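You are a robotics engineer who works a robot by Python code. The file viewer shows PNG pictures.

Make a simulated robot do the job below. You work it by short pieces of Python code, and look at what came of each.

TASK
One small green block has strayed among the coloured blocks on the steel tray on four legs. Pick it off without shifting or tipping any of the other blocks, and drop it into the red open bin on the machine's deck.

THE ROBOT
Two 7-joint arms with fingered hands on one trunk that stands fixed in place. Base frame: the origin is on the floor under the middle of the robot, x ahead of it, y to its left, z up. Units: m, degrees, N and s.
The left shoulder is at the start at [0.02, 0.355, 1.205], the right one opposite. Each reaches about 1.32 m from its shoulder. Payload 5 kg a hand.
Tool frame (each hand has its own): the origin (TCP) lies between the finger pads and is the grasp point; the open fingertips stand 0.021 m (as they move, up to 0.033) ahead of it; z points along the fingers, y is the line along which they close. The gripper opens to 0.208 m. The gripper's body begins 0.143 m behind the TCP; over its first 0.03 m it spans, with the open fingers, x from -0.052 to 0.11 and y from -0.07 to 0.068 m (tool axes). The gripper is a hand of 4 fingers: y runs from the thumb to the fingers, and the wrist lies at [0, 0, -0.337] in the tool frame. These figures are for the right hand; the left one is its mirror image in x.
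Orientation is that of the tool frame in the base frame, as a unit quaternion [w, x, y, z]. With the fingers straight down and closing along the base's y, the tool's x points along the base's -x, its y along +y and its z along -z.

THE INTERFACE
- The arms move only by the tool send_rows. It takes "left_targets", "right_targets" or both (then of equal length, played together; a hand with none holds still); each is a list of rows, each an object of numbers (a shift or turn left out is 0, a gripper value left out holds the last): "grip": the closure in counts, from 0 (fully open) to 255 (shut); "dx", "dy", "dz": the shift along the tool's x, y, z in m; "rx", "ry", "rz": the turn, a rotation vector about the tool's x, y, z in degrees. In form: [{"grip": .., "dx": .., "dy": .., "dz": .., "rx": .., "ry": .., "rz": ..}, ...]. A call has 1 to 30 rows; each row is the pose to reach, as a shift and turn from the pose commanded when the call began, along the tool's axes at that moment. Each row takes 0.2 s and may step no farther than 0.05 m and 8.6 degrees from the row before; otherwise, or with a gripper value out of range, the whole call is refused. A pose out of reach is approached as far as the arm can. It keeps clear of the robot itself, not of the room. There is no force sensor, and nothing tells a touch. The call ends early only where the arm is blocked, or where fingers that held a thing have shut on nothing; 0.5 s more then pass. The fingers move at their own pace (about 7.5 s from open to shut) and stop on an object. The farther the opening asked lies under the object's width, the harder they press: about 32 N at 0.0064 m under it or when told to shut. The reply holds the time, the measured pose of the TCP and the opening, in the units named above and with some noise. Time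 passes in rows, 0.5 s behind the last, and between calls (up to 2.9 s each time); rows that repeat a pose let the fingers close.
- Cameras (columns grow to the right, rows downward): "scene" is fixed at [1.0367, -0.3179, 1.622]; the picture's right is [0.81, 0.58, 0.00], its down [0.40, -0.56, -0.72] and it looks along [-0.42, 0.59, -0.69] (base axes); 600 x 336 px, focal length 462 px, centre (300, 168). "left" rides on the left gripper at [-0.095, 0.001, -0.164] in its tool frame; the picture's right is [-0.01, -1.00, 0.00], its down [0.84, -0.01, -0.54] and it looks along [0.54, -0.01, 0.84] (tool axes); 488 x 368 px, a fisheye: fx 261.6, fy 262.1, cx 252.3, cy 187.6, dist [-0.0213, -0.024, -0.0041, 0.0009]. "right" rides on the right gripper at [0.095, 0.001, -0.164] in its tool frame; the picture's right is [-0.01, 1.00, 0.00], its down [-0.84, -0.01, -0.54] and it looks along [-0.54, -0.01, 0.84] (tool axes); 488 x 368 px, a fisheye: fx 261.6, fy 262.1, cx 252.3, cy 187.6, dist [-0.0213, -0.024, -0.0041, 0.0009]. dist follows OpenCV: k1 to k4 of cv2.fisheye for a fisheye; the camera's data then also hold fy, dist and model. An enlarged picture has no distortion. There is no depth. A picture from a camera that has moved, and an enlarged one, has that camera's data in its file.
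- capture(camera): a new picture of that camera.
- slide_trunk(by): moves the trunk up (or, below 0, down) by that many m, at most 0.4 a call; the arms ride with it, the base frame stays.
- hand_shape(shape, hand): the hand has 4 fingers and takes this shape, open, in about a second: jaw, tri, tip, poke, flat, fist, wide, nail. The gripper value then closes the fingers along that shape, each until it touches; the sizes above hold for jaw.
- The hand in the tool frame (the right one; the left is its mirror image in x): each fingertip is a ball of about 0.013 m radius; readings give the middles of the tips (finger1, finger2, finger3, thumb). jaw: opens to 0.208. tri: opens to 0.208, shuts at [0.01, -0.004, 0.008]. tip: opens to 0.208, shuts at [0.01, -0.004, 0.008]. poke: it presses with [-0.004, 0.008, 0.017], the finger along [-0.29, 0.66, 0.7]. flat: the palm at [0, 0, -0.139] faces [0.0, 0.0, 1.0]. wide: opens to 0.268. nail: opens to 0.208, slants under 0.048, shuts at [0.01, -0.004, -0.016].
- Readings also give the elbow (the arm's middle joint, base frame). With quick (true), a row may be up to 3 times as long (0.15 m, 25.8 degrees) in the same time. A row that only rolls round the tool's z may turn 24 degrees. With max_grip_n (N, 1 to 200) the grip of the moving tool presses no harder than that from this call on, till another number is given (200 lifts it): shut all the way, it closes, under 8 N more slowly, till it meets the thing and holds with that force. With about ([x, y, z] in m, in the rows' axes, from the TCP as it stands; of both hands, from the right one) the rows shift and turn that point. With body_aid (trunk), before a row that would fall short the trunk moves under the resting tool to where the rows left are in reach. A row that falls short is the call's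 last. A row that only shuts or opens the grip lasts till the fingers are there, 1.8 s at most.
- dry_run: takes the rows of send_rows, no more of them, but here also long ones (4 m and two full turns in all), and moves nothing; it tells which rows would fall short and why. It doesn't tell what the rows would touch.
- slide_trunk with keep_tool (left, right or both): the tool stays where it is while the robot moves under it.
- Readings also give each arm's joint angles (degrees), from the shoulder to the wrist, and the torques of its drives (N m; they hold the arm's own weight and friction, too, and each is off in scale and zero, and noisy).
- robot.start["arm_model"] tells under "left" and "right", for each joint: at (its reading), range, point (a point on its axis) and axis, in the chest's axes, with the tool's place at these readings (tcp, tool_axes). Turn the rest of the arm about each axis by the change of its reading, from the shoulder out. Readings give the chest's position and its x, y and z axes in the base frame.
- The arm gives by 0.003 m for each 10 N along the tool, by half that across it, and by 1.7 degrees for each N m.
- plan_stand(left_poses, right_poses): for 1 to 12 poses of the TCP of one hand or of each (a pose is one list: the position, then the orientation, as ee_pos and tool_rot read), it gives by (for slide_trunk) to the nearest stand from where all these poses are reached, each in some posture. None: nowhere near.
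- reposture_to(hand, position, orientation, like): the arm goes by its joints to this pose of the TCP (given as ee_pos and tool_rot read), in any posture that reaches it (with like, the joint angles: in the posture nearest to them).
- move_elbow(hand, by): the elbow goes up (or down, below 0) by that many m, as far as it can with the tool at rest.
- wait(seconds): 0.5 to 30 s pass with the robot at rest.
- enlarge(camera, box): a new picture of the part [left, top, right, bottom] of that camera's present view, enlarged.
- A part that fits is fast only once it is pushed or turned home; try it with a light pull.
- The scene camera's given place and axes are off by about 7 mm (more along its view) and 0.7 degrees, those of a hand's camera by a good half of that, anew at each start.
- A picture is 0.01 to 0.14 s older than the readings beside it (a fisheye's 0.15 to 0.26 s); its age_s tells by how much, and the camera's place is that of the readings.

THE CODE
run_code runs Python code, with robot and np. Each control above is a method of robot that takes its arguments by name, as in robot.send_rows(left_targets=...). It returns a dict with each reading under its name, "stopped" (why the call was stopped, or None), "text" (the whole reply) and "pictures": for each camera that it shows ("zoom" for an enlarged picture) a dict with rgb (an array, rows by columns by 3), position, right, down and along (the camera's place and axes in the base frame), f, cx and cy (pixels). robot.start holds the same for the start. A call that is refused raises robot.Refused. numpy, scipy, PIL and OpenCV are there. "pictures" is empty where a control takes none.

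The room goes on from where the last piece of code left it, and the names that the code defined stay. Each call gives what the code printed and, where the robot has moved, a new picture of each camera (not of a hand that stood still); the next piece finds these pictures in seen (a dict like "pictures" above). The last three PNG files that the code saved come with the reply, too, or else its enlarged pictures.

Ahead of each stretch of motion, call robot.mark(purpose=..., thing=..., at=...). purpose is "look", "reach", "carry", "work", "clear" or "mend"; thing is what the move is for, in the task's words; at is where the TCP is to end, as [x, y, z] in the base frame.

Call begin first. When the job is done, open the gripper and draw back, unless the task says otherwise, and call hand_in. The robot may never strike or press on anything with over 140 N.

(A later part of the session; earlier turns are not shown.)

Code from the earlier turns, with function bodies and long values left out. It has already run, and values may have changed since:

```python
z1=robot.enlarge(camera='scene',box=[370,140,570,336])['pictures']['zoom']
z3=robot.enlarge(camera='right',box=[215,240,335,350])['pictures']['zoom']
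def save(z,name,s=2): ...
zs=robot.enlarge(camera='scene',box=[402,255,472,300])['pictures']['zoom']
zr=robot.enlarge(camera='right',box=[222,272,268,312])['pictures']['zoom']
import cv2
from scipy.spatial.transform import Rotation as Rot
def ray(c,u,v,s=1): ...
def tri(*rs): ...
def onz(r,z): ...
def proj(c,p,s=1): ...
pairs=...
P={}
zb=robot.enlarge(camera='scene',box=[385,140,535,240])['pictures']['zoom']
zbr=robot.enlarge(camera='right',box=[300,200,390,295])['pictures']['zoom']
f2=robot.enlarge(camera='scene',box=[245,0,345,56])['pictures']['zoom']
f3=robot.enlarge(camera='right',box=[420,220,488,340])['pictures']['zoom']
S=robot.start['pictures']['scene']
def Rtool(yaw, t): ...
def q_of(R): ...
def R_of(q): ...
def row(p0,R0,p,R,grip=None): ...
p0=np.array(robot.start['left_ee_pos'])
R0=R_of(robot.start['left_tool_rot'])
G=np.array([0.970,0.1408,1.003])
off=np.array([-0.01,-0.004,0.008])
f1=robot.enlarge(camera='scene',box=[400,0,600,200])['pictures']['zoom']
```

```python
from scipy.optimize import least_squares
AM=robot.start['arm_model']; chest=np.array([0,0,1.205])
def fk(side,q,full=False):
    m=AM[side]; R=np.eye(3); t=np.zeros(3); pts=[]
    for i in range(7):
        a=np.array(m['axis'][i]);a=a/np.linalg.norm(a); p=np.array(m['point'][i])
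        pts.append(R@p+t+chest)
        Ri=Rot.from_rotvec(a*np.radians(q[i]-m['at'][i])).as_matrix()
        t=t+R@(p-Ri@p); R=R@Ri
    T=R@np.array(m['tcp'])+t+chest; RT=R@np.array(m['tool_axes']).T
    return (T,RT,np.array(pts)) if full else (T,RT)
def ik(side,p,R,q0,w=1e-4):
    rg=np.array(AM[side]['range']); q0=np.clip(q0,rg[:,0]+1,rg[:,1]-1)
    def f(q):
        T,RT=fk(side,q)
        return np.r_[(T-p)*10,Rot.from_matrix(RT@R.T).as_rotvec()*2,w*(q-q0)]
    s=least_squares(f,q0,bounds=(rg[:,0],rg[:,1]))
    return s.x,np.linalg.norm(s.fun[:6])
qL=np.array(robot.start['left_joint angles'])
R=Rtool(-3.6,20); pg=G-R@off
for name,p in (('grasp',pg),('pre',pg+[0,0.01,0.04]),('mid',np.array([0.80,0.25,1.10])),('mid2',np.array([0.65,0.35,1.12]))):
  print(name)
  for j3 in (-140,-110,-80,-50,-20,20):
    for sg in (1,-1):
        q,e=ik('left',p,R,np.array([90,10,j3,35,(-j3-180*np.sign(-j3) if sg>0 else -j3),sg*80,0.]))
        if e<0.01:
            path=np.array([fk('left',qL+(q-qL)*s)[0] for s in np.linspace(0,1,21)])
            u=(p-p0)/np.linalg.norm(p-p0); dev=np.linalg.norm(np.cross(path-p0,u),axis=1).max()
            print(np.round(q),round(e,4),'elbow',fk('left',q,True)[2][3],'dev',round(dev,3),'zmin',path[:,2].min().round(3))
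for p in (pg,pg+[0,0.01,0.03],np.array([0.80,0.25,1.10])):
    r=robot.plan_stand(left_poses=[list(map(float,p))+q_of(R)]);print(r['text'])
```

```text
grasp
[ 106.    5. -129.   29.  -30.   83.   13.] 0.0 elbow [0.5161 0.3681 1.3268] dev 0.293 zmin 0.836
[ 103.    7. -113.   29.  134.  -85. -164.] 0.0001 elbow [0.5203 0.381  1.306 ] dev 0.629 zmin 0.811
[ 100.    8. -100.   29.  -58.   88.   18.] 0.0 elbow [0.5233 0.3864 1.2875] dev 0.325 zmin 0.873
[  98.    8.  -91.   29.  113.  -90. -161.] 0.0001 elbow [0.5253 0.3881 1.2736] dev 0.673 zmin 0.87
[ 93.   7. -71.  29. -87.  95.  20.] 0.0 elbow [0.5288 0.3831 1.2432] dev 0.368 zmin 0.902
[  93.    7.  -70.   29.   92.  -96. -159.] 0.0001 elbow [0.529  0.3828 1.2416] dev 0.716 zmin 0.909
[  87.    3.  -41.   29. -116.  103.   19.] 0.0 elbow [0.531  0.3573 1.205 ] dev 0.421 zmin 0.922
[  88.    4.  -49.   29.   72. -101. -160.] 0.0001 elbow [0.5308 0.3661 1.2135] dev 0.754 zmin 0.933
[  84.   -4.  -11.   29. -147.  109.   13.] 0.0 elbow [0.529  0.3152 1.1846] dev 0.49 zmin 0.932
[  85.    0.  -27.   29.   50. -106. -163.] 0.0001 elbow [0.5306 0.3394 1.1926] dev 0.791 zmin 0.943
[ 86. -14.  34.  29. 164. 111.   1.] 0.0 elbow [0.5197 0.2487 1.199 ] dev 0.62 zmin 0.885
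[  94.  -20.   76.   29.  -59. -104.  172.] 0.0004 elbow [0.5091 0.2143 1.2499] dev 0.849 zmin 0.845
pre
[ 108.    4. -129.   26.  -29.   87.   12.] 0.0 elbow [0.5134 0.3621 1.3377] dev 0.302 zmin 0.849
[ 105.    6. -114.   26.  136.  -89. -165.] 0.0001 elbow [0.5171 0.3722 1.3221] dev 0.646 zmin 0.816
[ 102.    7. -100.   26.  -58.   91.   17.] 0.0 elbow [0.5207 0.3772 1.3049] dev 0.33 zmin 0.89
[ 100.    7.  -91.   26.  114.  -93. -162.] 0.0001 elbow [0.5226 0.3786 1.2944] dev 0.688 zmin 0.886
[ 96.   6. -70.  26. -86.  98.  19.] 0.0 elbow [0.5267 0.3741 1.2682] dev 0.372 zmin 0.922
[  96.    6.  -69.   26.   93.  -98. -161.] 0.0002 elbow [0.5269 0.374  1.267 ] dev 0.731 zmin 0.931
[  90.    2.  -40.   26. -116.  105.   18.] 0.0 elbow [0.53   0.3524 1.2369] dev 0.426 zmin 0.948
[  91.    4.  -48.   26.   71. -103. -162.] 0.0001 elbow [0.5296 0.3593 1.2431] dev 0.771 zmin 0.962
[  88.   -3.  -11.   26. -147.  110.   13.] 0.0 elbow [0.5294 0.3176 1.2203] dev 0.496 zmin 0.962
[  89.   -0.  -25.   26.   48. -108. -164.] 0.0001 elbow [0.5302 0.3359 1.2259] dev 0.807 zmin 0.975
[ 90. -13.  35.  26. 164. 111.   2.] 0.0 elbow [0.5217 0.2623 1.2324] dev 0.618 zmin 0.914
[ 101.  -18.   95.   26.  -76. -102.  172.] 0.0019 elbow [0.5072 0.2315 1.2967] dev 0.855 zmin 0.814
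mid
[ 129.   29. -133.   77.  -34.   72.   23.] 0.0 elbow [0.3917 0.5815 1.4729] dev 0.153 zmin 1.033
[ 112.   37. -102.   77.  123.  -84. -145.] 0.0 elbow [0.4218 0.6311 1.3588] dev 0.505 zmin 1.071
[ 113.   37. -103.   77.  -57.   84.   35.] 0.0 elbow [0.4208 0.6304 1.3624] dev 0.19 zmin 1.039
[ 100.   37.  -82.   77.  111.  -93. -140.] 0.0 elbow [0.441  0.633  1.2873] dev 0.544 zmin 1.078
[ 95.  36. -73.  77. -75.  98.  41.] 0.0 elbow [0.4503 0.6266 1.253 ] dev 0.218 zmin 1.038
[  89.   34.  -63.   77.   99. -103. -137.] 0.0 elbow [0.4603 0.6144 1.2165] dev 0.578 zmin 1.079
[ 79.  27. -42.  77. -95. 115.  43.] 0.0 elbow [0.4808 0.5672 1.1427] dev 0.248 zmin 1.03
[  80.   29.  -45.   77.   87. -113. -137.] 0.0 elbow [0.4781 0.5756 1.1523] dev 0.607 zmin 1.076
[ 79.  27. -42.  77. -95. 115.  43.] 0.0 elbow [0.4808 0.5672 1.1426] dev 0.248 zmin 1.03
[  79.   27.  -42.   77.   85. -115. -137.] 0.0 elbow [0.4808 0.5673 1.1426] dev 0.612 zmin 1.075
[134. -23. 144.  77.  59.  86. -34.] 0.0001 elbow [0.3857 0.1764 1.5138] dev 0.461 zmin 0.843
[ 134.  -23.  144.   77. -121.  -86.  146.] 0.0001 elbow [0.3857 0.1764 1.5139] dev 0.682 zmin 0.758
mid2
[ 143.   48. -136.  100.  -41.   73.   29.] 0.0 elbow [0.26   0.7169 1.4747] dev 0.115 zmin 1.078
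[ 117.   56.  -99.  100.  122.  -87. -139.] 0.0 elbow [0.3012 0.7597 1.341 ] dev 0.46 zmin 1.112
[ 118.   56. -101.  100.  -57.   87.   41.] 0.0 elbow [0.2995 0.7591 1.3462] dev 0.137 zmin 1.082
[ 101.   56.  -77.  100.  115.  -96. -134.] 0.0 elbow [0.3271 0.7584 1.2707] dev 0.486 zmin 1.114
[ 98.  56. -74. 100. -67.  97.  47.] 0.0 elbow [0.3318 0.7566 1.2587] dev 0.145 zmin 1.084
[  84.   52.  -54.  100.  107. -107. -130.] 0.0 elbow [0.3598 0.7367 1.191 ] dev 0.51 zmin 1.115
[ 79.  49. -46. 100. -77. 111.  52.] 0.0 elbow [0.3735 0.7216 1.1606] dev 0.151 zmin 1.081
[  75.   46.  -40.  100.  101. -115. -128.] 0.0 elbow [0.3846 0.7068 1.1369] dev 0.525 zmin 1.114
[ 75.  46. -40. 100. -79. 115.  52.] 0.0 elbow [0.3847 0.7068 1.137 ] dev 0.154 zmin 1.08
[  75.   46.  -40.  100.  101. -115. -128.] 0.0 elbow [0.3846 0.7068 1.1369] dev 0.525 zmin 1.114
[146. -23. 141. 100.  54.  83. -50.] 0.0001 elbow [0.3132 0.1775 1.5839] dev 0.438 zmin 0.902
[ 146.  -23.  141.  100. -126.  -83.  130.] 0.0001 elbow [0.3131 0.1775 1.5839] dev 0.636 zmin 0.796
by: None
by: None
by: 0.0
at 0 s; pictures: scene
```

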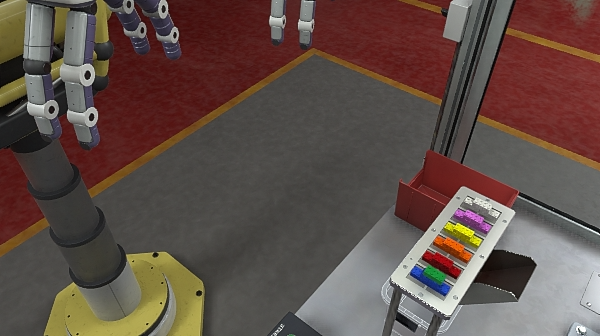

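```python
def Rt(yaw,t,a=0):
    # extra lean a: wrist back toward the robot (-x)
    v=np.array([-np.sin(np.radians(yaw)),np.cos(np.radians(yaw)),0])
    return Rot.from_rotvec(-v*np.radians(a)).as_matrix()@Rtool(yaw,t)
for t in (20,30,40):
  for a in (0,3,6,10):
    R=Rt(-3.6,t,a); pg=G-R@off
    q,e=ik('left',pg,R,np.array([100,8,-100,30,-58,88,18.]))
    r=robot.plan_stand(left_poses=[list(map(float,pg))+q_of(R)]);print(t,a,R[:,2],np.round(q),r['text'])
R=Rtool(-3.6,20); p=np.array([0.78,0.26,1.11])
for j3 in (-125,-105):
    q,e=ik('left',p,R,np.array([120,35,j3,77,-45,80,30.])); print(q)
    for s in np.linspace(0,1,11):
        T,RT,pts=fk('left',qL+(q-qL)*s,True); print(round(s,1),T,'z',RT[:,2],'elb',pts[3],'wr',pts[5])
pr0=np.array(robot.start['right_ee_pos']);Rr0=R_of(robot.start['right_tool_rot'])
for a in (25,30,35):
    R=Rot.from_euler('z',-3.6,degrees=True).as_matrix()@Rot.from_euler('y',-a,degrees=True).as_matrix()@np.diag([-1,1,-1.])
    print(a,robot.dry_run(right_targets=[row(pr0,Rr0,G,R)])['text'])
```

```text
20 0 [-0.0215 -0.3413 -0.9397] [ 100.    8. -100.   29.  -58.   88.   18.] by: None
20 3 [ 0.0276 -0.3444 -0.9384] [ 101.   12. -100.   39.  -60.   83.   21.] by: None
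20 6 [ 0.0766 -0.3475 -0.9345] [ 102.   15. -101.   45.  -61.   79.   24.] by: 0.0
20 10 [ 0.1414 -0.3516 -0.9254] [ 102.   19. -101.   53.  -64.   73.   27.] by: 0.0
30 0 [-0.0314 -0.499  -0.866 ] [ 98.  12. -96.  32. -54.  86.  16.] by: None
30 3 [ 0.0138 -0.5019 -0.8648] [ 98.  16. -96.  40. -55.  81.  18.] by: None
30 6 [ 0.059  -0.5047 -0.8613] [ 98.  19. -96.  46. -56.  77.  19.] by: 0.0
30 10 [ 0.1187 -0.5085 -0.8529] [ 99.  22. -96.  53. -58.  71.  21.] by: 0.0
40 0 [-0.0404 -0.6415 -0.766 ] [ 94.  16. -91.  32. -49.  84.  13.] by: None
40 3 [-0.0003 -0.644  -0.765 ] [ 94.  19. -91.  39. -50.  80.  13.] by: None
40 6 [ 0.0396 -0.6465 -0.7618] [ 95.  22. -91.  45. -51.  76.  14.] by: 0.0
40 10 [ 0.0924 -0.6499 -0.7544] [ 94.  25. -91.  52. -53.  71.  14.] by: 0.0
[ 124.4836   35.5828 -120.6158   80.0022  -44.1955   76.4452   29.9564]
0.0 [0.4829 0.4713 1.1778] z [ 0.001  -0.0007 -1.    ] elb [0.0874 0.7272 1.5489] wr [0.4826 0.4716 1.515 ]
0.1 [0.4885 0.5487 1.1846] z [ 0.0887 -0.1887 -0.978 ] elb [0.0206 0.7849 1.4818] wr [0.4586 0.6123 1.5144]
0.2 [0.4973 0.5976 1.1641] z [ 0.1639 -0.3751 -0.9124] elb [-0.012   0.8281  1.3962] wr [0.442  0.7241 1.4718]
0.3 [0.5203 0.6098 1.1274] z [ 0.2026 -0.5423 -0.8154] elb [-0.006   0.8552  1.3077] wr [0.452  0.7927 1.4024]
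0.4 [0.5589 0.5836 1.0895] z [ 0.1908 -0.6756 -0.7122] elb [0.0361 0.8653 1.2321] wr [0.4946 0.8113 1.3297]
0.5 [0.606  0.5245 1.0622] z [ 0.1303 -0.7635 -0.6326] elb [0.1057 0.8586 1.183 ] wr [0.562  0.7819 1.2755]
0.6 [0.6511 0.4451 1.0497] z [ 0.039  -0.7977 -0.6018] elb [0.1898 0.8359 1.1692] wr [0.6379 0.7141 1.2526]
0.7 [0.6876 0.3625 1.049 ] z [-0.0528 -0.7728 -0.6324] elb [0.273  0.7991 1.1932] wr [0.7054 0.6231 1.2623]
0.8 [0.7165 0.2949 1.0562] z [-0.1105 -0.6866 -0.7186] elb [0.3409 0.7502 1.2517] wr [0.7537 0.5264 1.2985]
0.9 [0.7451 0.2578 1.0727] z [-0.1046 -0.5407 -0.8347] elb [0.3816 0.6917 1.3362] wr [0.7804 0.44   1.3542]
1.0 [0.78 0.26 1.11] z [-0.0214 -0.3414 -0.9397] elb [0.3876 0.6259 1.4346] wr [0.7872 0.375  1.4269]
[ 119.0633   37.6988 -111.2248   80.003   -50.7582   80.2889   33.5551]
0.0 [0.4829 0.4713 1.1778] z [ 0.001  -0.0007 -1.    ] elb [0.0874 0.7272 1.5489] wr [0.4826 0.4716 1.515 ]
0.1 [0.4898 0.5493 1.1868] z [ 0.0904 -0.1718 -0.981 ] elb [0.0229 0.7835 1.4838] wr [0.4593 0.6072 1.5176]
0.2 [0.4983 0.6016 1.1689] z [ 0.1658 -0.3425 -0.9248] elb [-0.0098  0.8262  1.4012] wr [0.4424 0.7171 1.4807]
0.3 [0.5195 0.6199 1.1337] z [ 0.2076 -0.4989 -0.8414] elb [-0.0064  0.8537  1.3148] wr [0.4495 0.7881 1.4175]
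0.4 [0.556  0.6015 1.0954] z [ 0.2035 -0.6279 -0.7512] elb [0.0313 0.865  1.2393] wr [0.4874 0.8132 1.3487]
0.5 [0.6025 0.5505 1.066 ] z [ 0.1539 -0.7179 -0.679 ] elb [0.0962 0.8603 1.1871] wr [0.5506 0.7925 1.295 ]
0.6 [0.6495 0.4772 1.0512] z [ 0.0728 -0.7589 -0.6472] elb [0.1769 0.8401 1.167 ] wr [0.6249 0.7331 1.2695]
0.7 [0.6894 0.3964 1.05  ] z [-0.0143 -0.7435 -0.6686] elb [0.2598 0.806  1.1823] wr [0.6943 0.6471 1.2755]
0.8 [0.721  0.3243 1.0585] z [-0.076  -0.6677 -0.7406] elb [0.3313 0.7597 1.2313] wr [0.7466 0.5494 1.3083]
0.9 [0.7491 0.2756 1.0762] z [-0.0837 -0.5317 -0.8428] elb [0.3798 0.7035 1.3071] wr [0.7773 0.4549 1.3604]
1.0 [0.78 0.26 1.11] z [-0.0214 -0.3414 -0.9397] elb [0.3975 0.6396 1.3994] wr [0.7872 0.375  1.4269]
25 every row is in reach
right fingertips at the last pose, as now bent (base frame): [[0.956, 0.258, 0.983], [1.008, 0.254, 1.007], [0.994, 0.023, 1.008], [0.941, 0.025, 0.984]]
30 every row is in reach
right fingertips at the last pose, as now bent (base frame): [[0.957, 0.257, 0.981], [1.008, 0.254, 1.01], [0.993, 0.023, 1.01], [0.942, 0.025, 0.982]]
35 every row is in reach
right fingertips at the last pose, as now bent (base frame): [[0.96, 0.257, 0.979], [1.007, 0.254, 1.013], [0.992, 0.023, 1.013], [0.944, 0.025, 0.98]]
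at 0 s; pictures: scene
```

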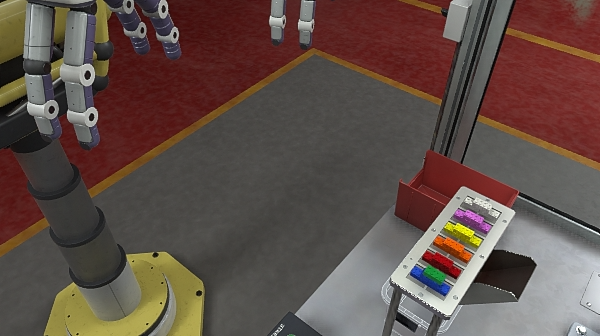

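```python
a=np.radians(-3.6); U=np.array([[np.cos(a),np.sin(a),0],[-np.sin(a),np.cos(a),0],[0,0,1]])
for n,uv,z in (('blue top -x+y',(420,189),0.9902),('blue top -x-y',(352,285),0.9902),('blue bot -x-y',(340,338),0.9806),('blue bot +x-y',(610,492),0.9806),('g bot -x-y',(392,298),0.9919),('g bot +x-y',(660,452),0.9919),('gA',(470,148),1.0014),('gB',(405,243),1.0014),('gC',(683,405),1.0014),('gD',(745,307),1.0014)):
    print(n,U@(onz(ray(zs,*uv,2),z)-G)*1000)
for p,yaw,t in (((0.62,0.33,1.13),-25,10),((0.62,0.33,1.13),-3.6,10),((0.66,0.30,1.12),-20,10),((0.58,0.36,1.14),-30,10),((0.66,0.30,1.12),-3.6,20)):
  p=np.array(p);R=Rtool(yaw,t)
  for j3 in (-130,-105):
    q,e=ik('left',p,R,np.array([130,50,j3,100,-45,80,20.]))
    L=[fk('left',qL+(q-qL)*s,True) for s in np.linspace(0,1,41)]
    path=np.array([l[0] for l in L]); wr=np.array([l[2][5] for l in L]); cam=np.array([l[0]+l[1]@[-0.11,0,-0.17] for l in L])
    u=(p-p0)/np.linalg.norm(p-p0); dev=np.linalg.norm(np.cross(path-p0,u),axis=1).max()
    post=np.array([0.77,0.65])
    print(p,yaw,t,np.round(q),'dev',dev.round(3),'zmin',path[:,2].min().round(3),'wr-post',np.linalg.norm(wr[:,:2]-post,axis=1).min().round(3),'cam-post',np.linalg.norm(cam[:,:2]-post,axis=1).min().round(3),'ymin',path[:,1].min().round(3),'wr',wr[-1])
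f1=robot.enlarge(camera='left',box=[0,0,260,260])['pictures']['zoom']
save(f1,'a.png'); save(robot.start['pictures']['left'],'b.png'); save(robot.start['pictures']['right'],'c.png')
```

```text
blue top -x+y [-19.8061   8.12   -12.8   ]
blue top -x-y [-19.6198  -7.4256 -12.8   ]
blue bot -x-y [-19.1245  -7.4564 -22.4   ]
blue bot +x-y [ 12.3022  -6.3237 -22.4   ]
g bot -x-y [-15.2153  -7.3808 -11.1   ]
g bot +x-y [ 15.609   -6.5423 -11.1   ]
gA [-16.1043   7.9856  -1.6   ]
gB [-15.7539  -7.1451  -1.6   ]
gC [16.0926 -6.6651 -1.6   ]
gD [15.7097  8.3098 -1.6   ]
[0.62 0.33 1.13] -25 10 [ 138.   45. -126.  102.  -49.   83.   19.] dev 0.11 zmin 1.079 wr-post 0.174 cam-post 0.153 ymin 0.304 wr [0.6447 0.383  1.4621]
[0.62 0.33 1.13] -25 10 [ 130.   48. -114.  102.  -54.   88.   24.] dev 0.116 zmin 1.079 wr-post 0.175 cam-post 0.148 ymin 0.324 wr [0.6447 0.383  1.4621]
[0.62 0.33 1.13] -3.6 10 [ 142.   45. -130.  105.  -49.   78.   40.] dev 0.105 zmin 1.084 wr-post 0.19 cam-post 0.177 ymin 0.295 wr [0.6237 0.3884 1.4621]
[0.62 0.33 1.13] -3.6 10 [ 133.   50. -117.  105.  -55.   84.   45.] dev 0.113 zmin 1.083 wr-post 0.191 cam-post 0.174 ymin 0.32 wr [0.6237 0.3884 1.4621]
[0.66 0.3  1.12] -20 10 [ 136.   40. -126.   97.  -48.   80.   23.] dev 0.119 zmin 1.071 wr-post 0.152 cam-post 0.139 ymin 0.274 wr [0.68   0.355  1.4521]
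[0.66 0.3  1.12] -20 10 [ 128.   43. -115.   97.  -54.   85.   27.] dev 0.128 zmin 1.069 wr-post 0.151 cam-post 0.132 ymin 0.293 wr [0.68   0.355  1.4521]
[0.58 0.36 1.14] -30 10 [ 141.   50. -125.  106.  -50.   86.   15.] dev 0.101 zmin 1.087 wr-post 0.198 cam-post 0.167 ymin 0.336 wr [0.6093 0.4107 1.4721]
[0.58 0.36 1.14] -30 10 [ 132.   53. -113.  106.  -54.   92.   20.] dev 0.106 zmin 1.088 wr-post 0.2 cam-post 0.164 ymin 0.354 wr [0.6093 0.4107 1.4721]
[0.66 0.3  1.12] -3.6 20 [ 136.   46. -128.  100.  -44.   73.   35.] dev 0.112 zmin 1.084 wr-post 0.158 cam-post 0.156 ymin 0.28 wr [0.6672 0.415  1.4369]
[0.66 0.3  1.12] -3.6 20 [ 128.   50. -115.  100.  -51.   78.   40.] dev 0.121 zmin 1.083 wr-post 0.158 cam-post 0.151 ymin 0.297 wr [0.6672 0.415  1.4369]
at 0 s; pictures: a.png, b.png, c.png
```

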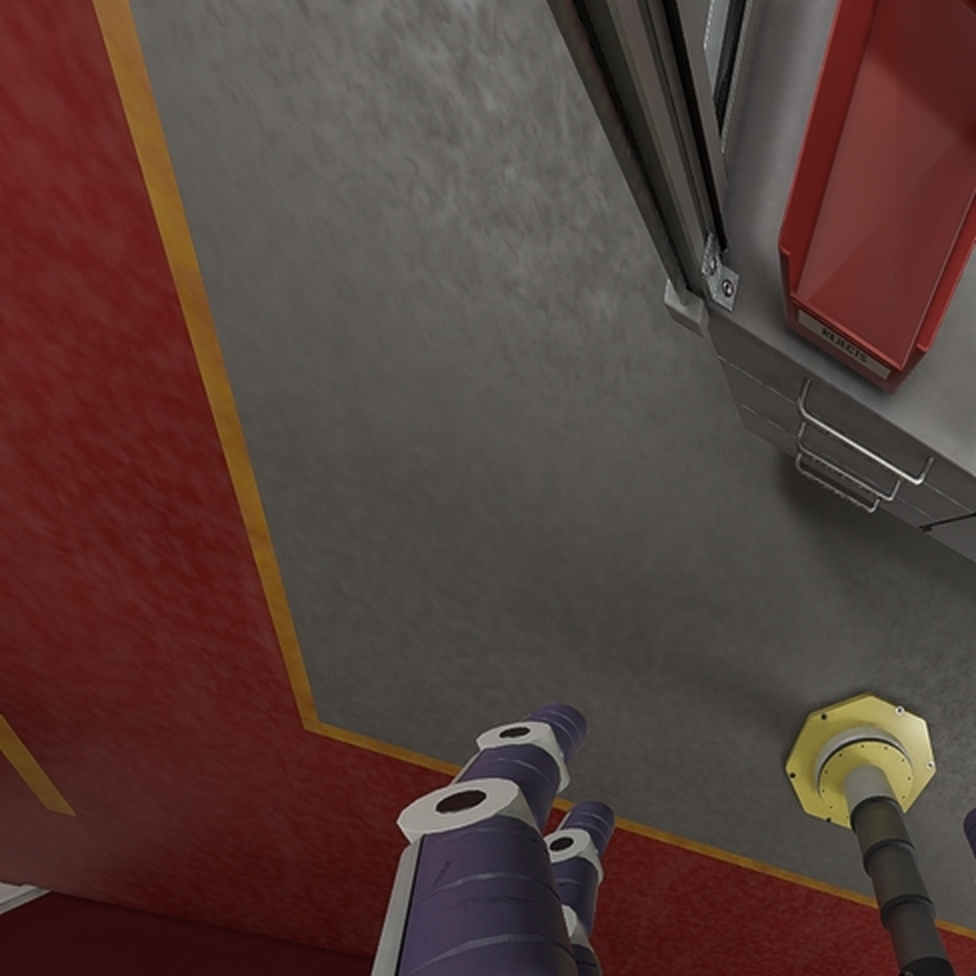

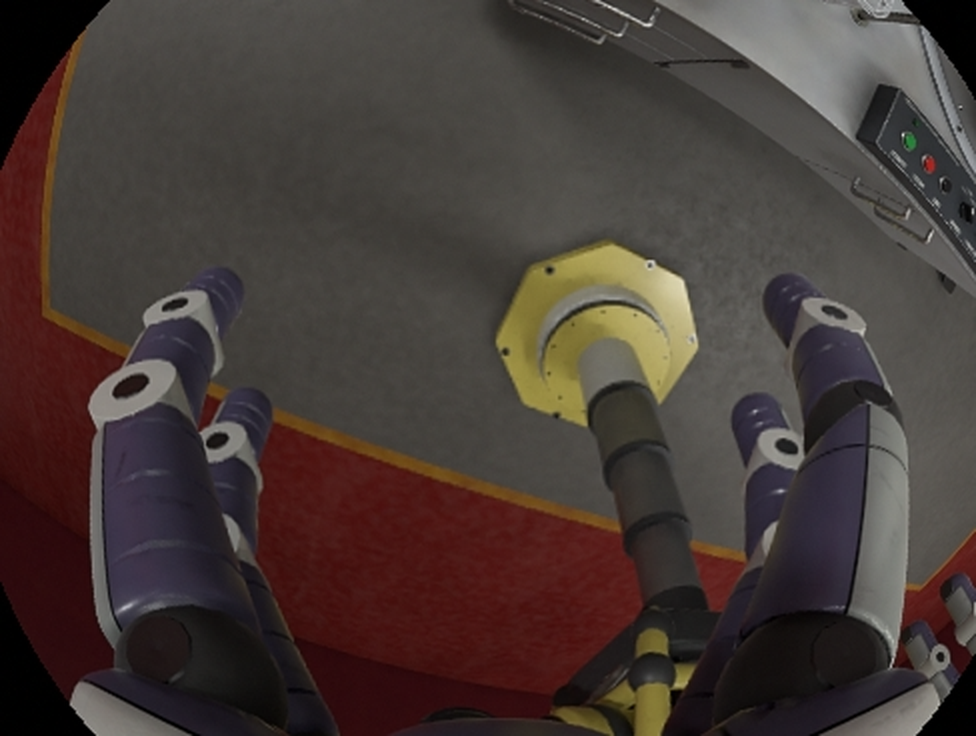

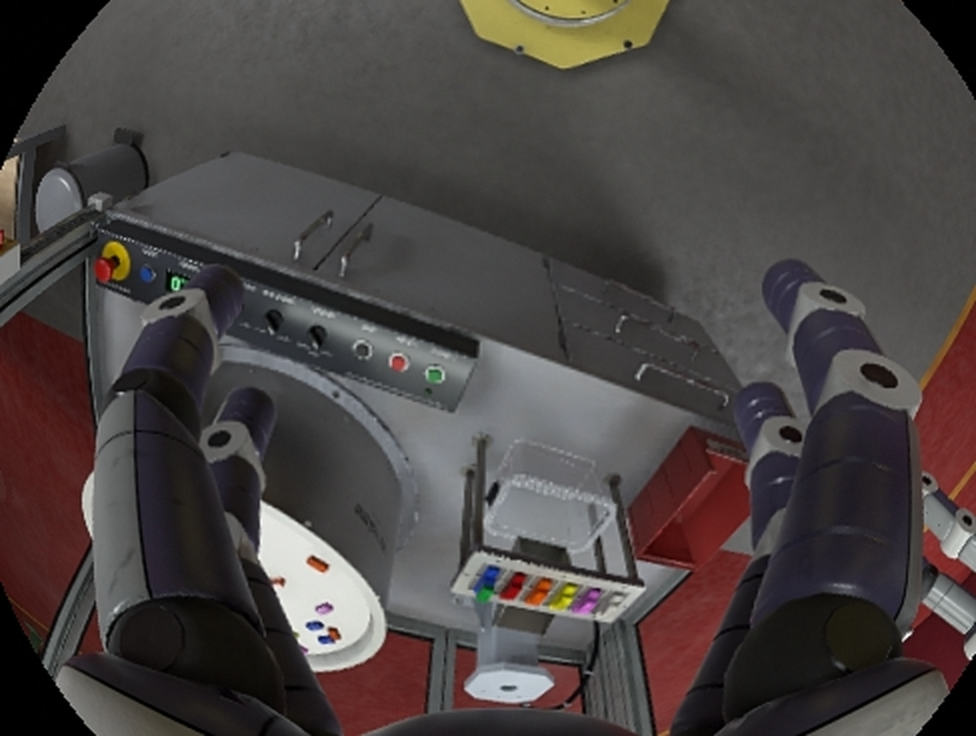

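```python
Rg=Rtool(-2.8,20); pg=G-Rg@off
robot.mark(purpose='reach',thing='small green block',at=[float(x) for x in pg])
def show(r):
    for k in ('stopped','clock','left_ee_pos','left_tool_rot','left_grip_width','left_shape','left_fingertips','left_joint angles','left_joint torques','left_elbow','chest position'): print(k,r.get(k))
r=robot.hand_shape(shape='tip',hand='left'); show(r)
p=np.array([0.60,0.33,1.12]);R=Rtool(-3.6,12)
q,e=ik('left',p,R,np.array([130,50,-120,100,-45,80,40.])); print(q,e)
try:
    r=robot.reposture_to(hand='left',position=[float(x) for x in p],orientation=q_of(R),like=[float(x) for x in q]); show(r)
except robot.Refused as ex: print('refused',ex)
```

```text
stopped None
clock 0.9
left_ee_pos [0.4826, 0.4725, 1.1777]
left_tool_rot [-0.001, -0.168, 0.986, -0.001]
left_grip_width 0.2075
left_shape tip
left_fingertips [[-0.0293, 0.1168, 0.0081], [0.029, 0.1168, 0.008], [0.029, -0.1171, 0.0083], [-0.0295, -0.1166, 0.0084]]
left_joint angles [-5.5, 131.5, 23.5, 118.1, -46.7, 82.7, -34.4]
left_joint torques [27.39, 25.5, 21.02, -17.78, 0.02, -0.19, -0.05]
left_elbow [0.0863, 0.7275, 1.5457]
chest position [0.0002, -0.0011, 1.205]
[ 136.4737   51.2913 -120.9955  108.274   -53.3462   80.4592   44.5263] 6.015689535408915e-06
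refused it found no way there; nothing moved
at 1 s; pictures: scene
```

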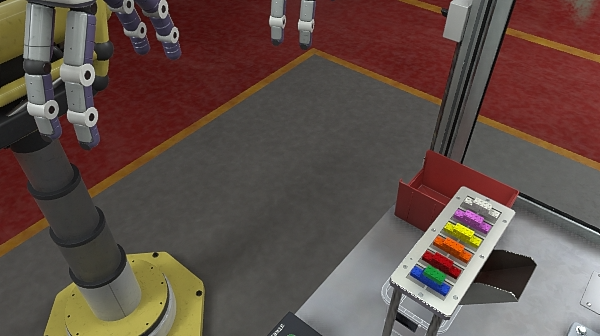

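```python
def chk(p,yaw,t,j3):
    p=np.array(p);R=Rtool(yaw,t)
    rg=np.array(AM['left']['range'])
    def f(q):
        T,RT=fk('left',q)
        return np.r_[(T-p)*10,Rot.from_matrix(RT@R.T).as_rotvec()*2,0.01*(q[2]-j3)]
    s=least_squares(f,np.array([-j3+15,55,j3,100,-55,85,40.]),bounds=(rg[:,0],rg[:,1])); q=s.x
    L=[fk('left',qL+(q-qL)*s,True) for s in np.linspace(0,1,41)]
    path=np.array([l[0] for l in L]); wr=np.array([l[2][5] for l in L]); cam=np.array([l[0]+l[1]@[-0.11,0,-0.17] for l in L])
    u=(p-p0)/np.linalg.norm(p-p0); ss=np.clip((path-p0)@u,0,np.linalg.norm(p-p0)); dev=np.linalg.norm(path-p0-np.outer(ss,u),axis=1).max()
    post=np.array([0.77,0.65]); tilt=max(np.degrees(np.arccos(-l[1][2,2].clip(-1,1))) for l in L)
    print(p,yaw,t,np.round(q),'dev',dev.round(3),'sink',(min(p[2],p0[2])-path[:,2].min()).round(3),'wr-post',np.linalg.norm(wr[:,:2]-post,axis=1).min().round(3),'cam-post',np.linalg.norm(cam[:,:2]-post,axis=1).min().round(3),'tilt',round(tilt))
    return p,R,q
for p in ((0.60,0.33,1.12),(0.56,0.36,1.12),(0.56,0.36,1.08),(0.52,0.40,1.12),(0.60,0.30,1.07)):
    for j3 in (-121,-95,-70):
        chk(p,-3.6,12,j3)
```

```text
[0.6  0.33 1.12] -3.6 12 [ 136.   51. -121.  108.  -53.   80.   45.] dev 0.123 sink 0.036 wr-post 0.206 cam-post 0.189 tilt 42
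[0.6  0.33 1.12] -3.6 12 [117.  55. -95. 108. -63.  92.  52.] dev 0.134 sink 0.038 wr-post 0.21 cam-post 0.19 tilt 34
[0.6  0.33 1.12] -3.6 12 [ 97.  54. -70. 108. -70. 103.  57.] dev 0.138 sink 0.04 wr-post 0.212 cam-post 0.191 tilt 29
[0.56 0.36 1.12] -3.6 12 [ 139.   57. -121.  113.  -54.   83.   45.] dev 0.126 sink 0.033 wr-post 0.236 cam-post 0.214 tilt 39
[0.56 0.36 1.12] -3.6 12 [118.  61. -95. 113. -62.  93.  52.] dev 0.133 sink 0.033 wr-post 0.241 cam-post 0.219 tilt 32
[0.56 0.36 1.12] -3.6 12 [ 98.  59. -70. 113. -67. 103.  57.] dev 0.133 sink 0.032 wr-post 0.244 cam-post 0.219 tilt 27
[0.56 0.36 1.08] -3.6 12 [ 136.   58. -121.  116.  -58.   80.   46.] dev 0.13 sink 0.017 wr-post 0.241 cam-post 0.218 tilt 38
[0.56 0.36 1.08] -3.6 12 [115.  62. -95. 116. -65.  91.  52.] dev 0.138 sink 0.018 wr-post 0.245 cam-post 0.219 tilt 31
[0.56 0.36 1.08] -3.6 12 [ 94.  60. -70. 116. -70. 100.  56.] dev 0.139 sink 0.019 wr-post 0.248 cam-post 0.219 tilt 26
[0.52 0.4  1.12] -3.6 12 [ 142.   64. -121.  118.  -56.   87.   45.] dev 0.135 sink 0.032 wr-post 0.265 cam-post 0.221 tilt 36
[0.52 0.4  1.12] -3.6 12 [120.  67. -95. 118. -61.  95.  51.] dev 0.138 sink 0.028 wr-post 0.272 cam-post 0.221 tilt 30
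[0.52 0.4  1.12] -3.6 12 [ 99.  66. -70. 118. -65. 103.  55.] dev 0.135 sink 0.025 wr-post 0.276 cam-post 0.221 tilt 25
[0.6  0.3  1.07] -3.6 12 [ 133.   50. -121.  111.  -56.   75.   48.] dev 0.122 sink 0.011 wr-post 0.215 cam-post 0.196 tilt 42
[0.6  0.3  1.07] -3.6 12 [112.  54. -95. 111. -66.  88.  55.] dev 0.134 sink 0.018 wr-post 0.217 cam-post 0.197 tilt 34
[0.6  0.3  1.07] -3.6 12 [ 93.  52. -70. 111. -74. 100.  59.] dev 0.141 sink 0.024 wr-post 0.218 cam-post 0.197 tilt 28
at 1 s; pictures: none, as the robot has not moved
```

```python
for p,j3,uselike in (((0.58,0.36,1.09),-95,True),((0.56,0.38,1.09),-70,True),((0.52,0.42,1.10),-95,True),((0.52,0.42,1.10),-70,True)):
    p,R,q=chk(p,-3.6,12,j3)
    try:
        r=robot.reposture_to(hand='left',position=[float(x) for x in p],orientation=q_of(R),like=[float(x) for x in q]); show(r); break
    except robot.Refused as ex: print('refused',ex)
```

```text
[0.58 0.36 1.09] -3.6 12 [115.  60. -95. 112. -64.  91.  51.] dev 0.14 sink 0.024 wr-post 0.228 cam-post 0.206 tilt 32
stopped None
clock 9.7
left_ee_pos [0.5794, 0.3607, 1.0899]
left_tool_rot [-0.077, -0.681, 0.724, -0.073]
left_grip_width 0.2076
left_shape tip
left_fingertips [[-0.0293, 0.1168, 0.0081], [0.029, 0.1168, 0.008], [0.029, -0.1171, 0.0083], [-0.0295, -0.1166, 0.0084]]
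left_joint angles [111.5, 60.2, -90.9, 112.3, -65.3, 92.8, 51.1]
left_joint torques [42.05, -11.59, 28.99, -7.29, 0.49, -0.95, -0.11]
left_elbow [0.2875, 0.7804, 1.3097]
chest position [0.0002, -0.001, 1.2055]
at 10 s; pictures: scene, left
```

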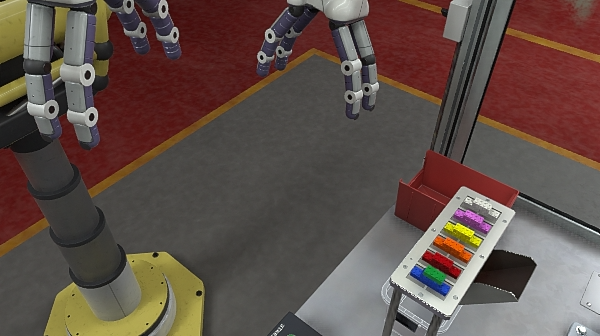

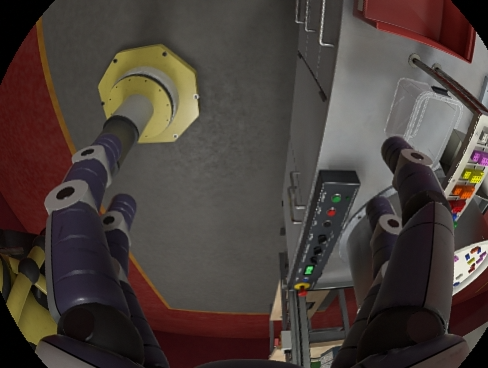

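```python
from scipy.spatial.transform import Slerp
pc,Rc=p.copy(),R.copy()   # commanded pose
def ease(s): return s*s*(3-2*s)
def path_rows(p0,R0,p1,R1,n,g0=None,g1=None,ctrl=None):
    sl=Slerp([0,1],Rot.from_matrix([R0,R1])); rows=[]
    for i in range(1,n+1):
        s=ease(i/n)
        pts=[np.array(x,float) for x in [p0]+list(ctrl or [])+[p1]]
        while len(pts)>1: pts=[a+(b-a)*s for a,b in zip(pts[:-1],pts[1:])]
        rows.append(row(p0,R0,pts[0],sl(s).as_matrix(),None if g1 is None else g0+(g1-g0)*i/n))
    return rows
for t in (20,25,30):
    Rg=Rtool(-2.8,t); pg=G-Rg@off; pre=pg+np.array([0,0.012,0.05])
    rows=path_rows(pc,Rc,pre,Rg,26,0,176)
    print(t,robot.dry_run(left_targets=rows+[row(pc,Rc,pg,Rg),row(pc,Rc,pg+[0.008,0,0],Rg),row(pc,Rc,pg+[0.015,0,0],Rg)])['text'])
```

```text
20 every row is in reach
left fingertips at the last pose, as now bent (base frame): [[0.865, 0.165, 0.997], [0.862, 0.11, 1.016], [1.096, 0.099, 1.016], [1.099, 0.153, 0.997]]
25 every row is in reach
left fingertips at the last pose, as now bent (base frame): [[0.865, 0.164, 0.995], [0.862, 0.111, 1.019], [1.096, 0.1, 1.019], [1.099, 0.152, 0.995]]
30 every row is in reach
left fingertips at the last pose, as now bent (base frame): [[0.865, 0.163, 0.994], [0.862, 0.113, 1.023], [1.096, 0.102, 1.023], [1.099, 0.152, 0.994]]
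at 10 s; pictures: scene
```

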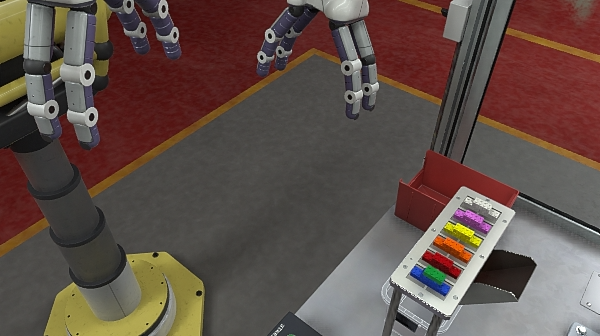

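```python
Rg=Rtool(-2.8,20); pg=G-Rg@off; pre=pg+np.array([0,0.012,0.05])
robot.mark(purpose='reach',thing='small green block',at=[float(x) for x in pg])
r=robot.send_rows(left_targets=path_rows(pc,Rc,pre,Rg,28,0,184)); show(r)
pc,Rc=pre.copy(),Rg.copy()
def tips(r): return np.array(r['left_ee_pos'])+np.array(r['left_fingertips'])@R_of(r['left_tool_rot']).T
print(pre,tips(r))
```

```text
stopped None
clock 15.8
left_ee_pos [0.9654, 0.1461, 1.0649]
left_tool_rot [-0.127, -0.678, 0.715, -0.117]
left_grip_width 0.0555
left_shape tip
left_fingertips [[-0.029, 0.0404, 0.0079], [0.0288, 0.0416, 0.0088], [0.0286, -0.0417, 0.0094], [-0.0288, -0.0414, 0.0091]]
left_joint angles [100.8, 6.1, -91.2, 24.4, -66.3, 94.2, 17.9]
left_joint torques [74.9, 0.4, 14.16, -2.53, 1.53, -0.65, -0.11]
left_elbow [0.5201, 0.3734, 1.2988]
chest position [0.0003, -0.0011, 1.205]
[0.9657 0.1463 1.0639] [[0.9263 0.1728 1.0478]
 [0.9222 0.1183 1.0666]
 [1.0054 0.1138 1.0656]
 [1.0079 0.1678 1.0463]]
at 16 s; pictures: scene, left
```

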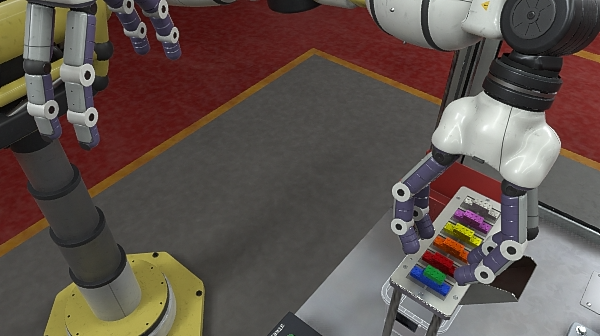

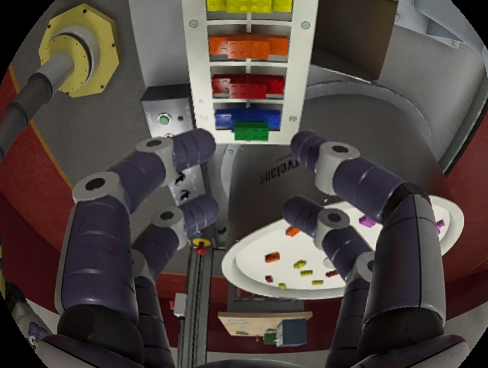

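```python
l1=robot.enlarge(camera='left',box=[170,80,330,200])['pictures']['zoom']
l2=robot.enlarge(camera='left',box=[210,90,290,160])['pictures']['zoom']
s1=robot.enlarge(camera='scene',box=[380,205,530,305])['pictures']['zoom']
save(l1,'a.png');save(l2,'b.png');save(s1,'c.png')
for z in (l1,l2,s1): print({a:b for a,b in z.items() if a!='rgb'})
T=tips(r)
for c in (l1,s1): print([proj(c,t,2) for t in T],[2*c['f']*0.013/((t-c['position'])@c['along']) for t in T])
for k in P:
    print(k,proj(l2,P[k],2))
```

```text
{'position': array([0.973 , 0.2906, 1.1865]), 'right': array([ 0.9992, -0.0376, -0.0085]), 'down': array([-0.0163, -0.6096,  0.7926]), 'along': array([-0.0349, -0.7918, -0.6097]), 'f': 720.6, 'cx': 251.5, 'cy': 390.3, 'age_s': 0.192}
{'position': array([0.973 , 0.2906, 1.1865]), 'right': array([ 0.9992, -0.0376, -0.0085]), 'down': array([-0.0163, -0.6096,  0.7926]), 'along': array([-0.0349, -0.7918, -0.6097]), 'f': 1502.5, 'cx': 257.9, 'cy': 620.8, 'age_s': 0.192}
{'position': array([ 1.0367, -0.3179,  1.622 ]), 'right': array([0.8134, 0.5818, 0.    ]), 'down': array([ 0.4007, -0.5602, -0.725 ]), 'along': array([-0.4217,  0.5897, -0.6888]), 'f': 1550.9, 'cx': -220.8, 'cy': -124.3, 'age_s': 0.032}
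[array([173.2571, 480.4064]), array([208.2099, 854.5302]), array([774.6504, 857.9315]), array([826.4625, 488.2027])] [np.float64(104.41309289358067), np.float64(88.67660141770087), np.float64(88.1335696651105), np.float64(103.25848923515017)]
[array([388.3397, 163.3492]), array([282.8169, 258.2182]), array([633.8407, 461.4528]), array([715.1232, 348.1429])] [np.float64(55.12845557275292), np.float64(58.60582450375926), np.float64(61.9380994525214), np.float64(58.01349426936992)]
s00 [414.1764 574.9796]
s10 [515.7731 576.3482]
s20 [618.4627 578.3255]
s30 [721.4906 580.6569]
s01 [414.3581 493.4847]
s11 [520.1263 496.1509]
s21 [627.2435 496.8758]
s31 [732.652 499.522]
scrA [-23.2219 302.479 ]
scrB [516.9761 601.5508]
scrC [1067.2624  346.09  ]
pin [-55.2166  85.9521]
blue00 [176.4207 402.5395]
blue01 [170.5972 316.9932]
red_top00 [362.9083  19.3157]
red_top31 [714.7842 -78.8191]
bin_nearfront_top [ -5849.0127 -10487.8866]
bin_farback_top [-5504.0486 68790.7517]
bin_nearfront_bot [-2980.4049 -7197.9816]
scrW [ -803.6503 -5461.6164]
scrW2 [  842.0934 -8583.4479]
at 16 s; pictures: a.png, b.png, c.png
```

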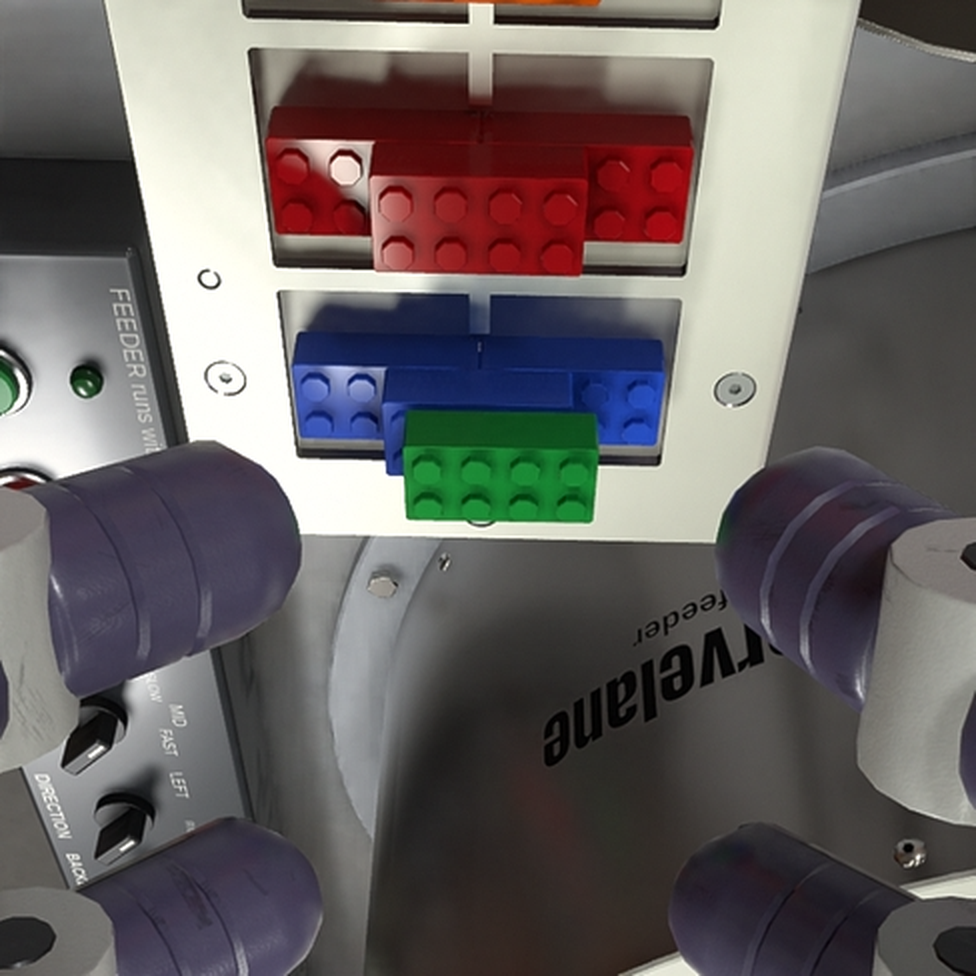

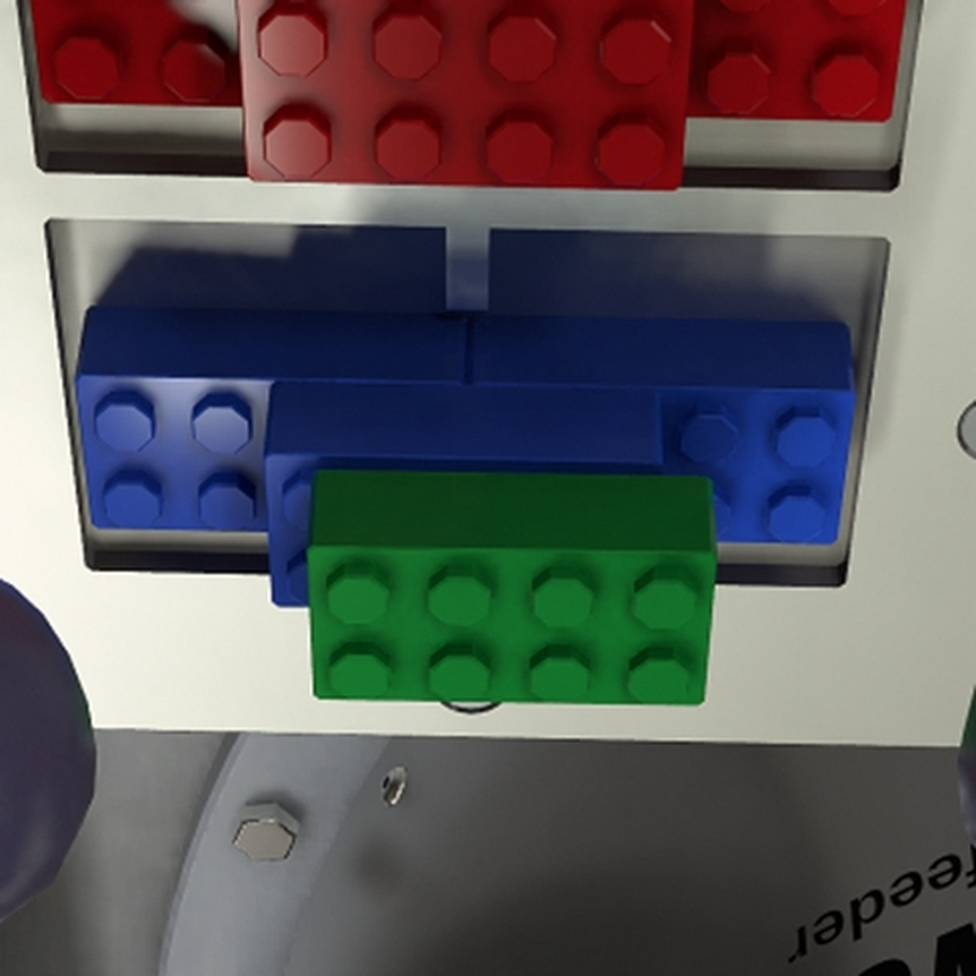

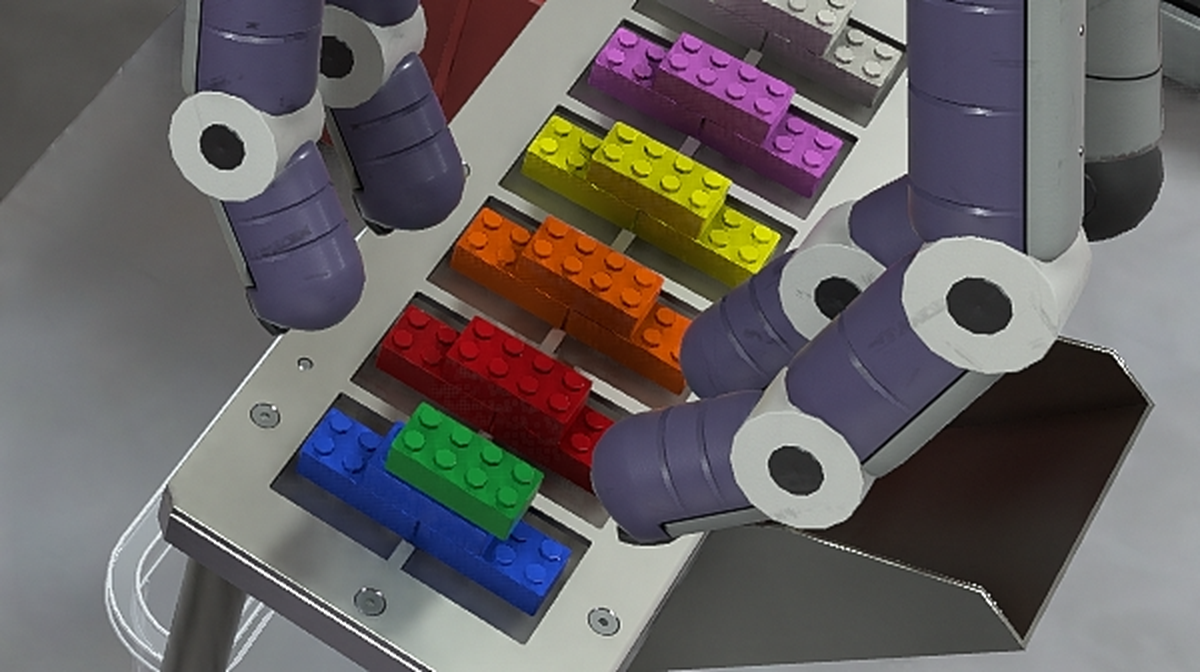

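```python
s2=robot.enlarge(camera='scene',box=[396,218,446,262])['pictures']['zoom']
s3=robot.enlarge(camera='scene',box=[445,246,495,292])['pictures']['zoom']
l3=robot.enlarge(camera='left',box=[180,120,325,235])['pictures']['zoom']
save(s2,'a.png');save(s3,'b.png');save(l3,'c.png')
rs=[robot.capture(camera='left') for i in range(4)]
for x in rs: print(x.get('left_ee_pos'),x.get('left_tool_rot'),x.get('left_fingertips'))
```

```text
None None None
None None None
None None None
None None None
at 16 s; pictures: a.png, b.png, c.png
```

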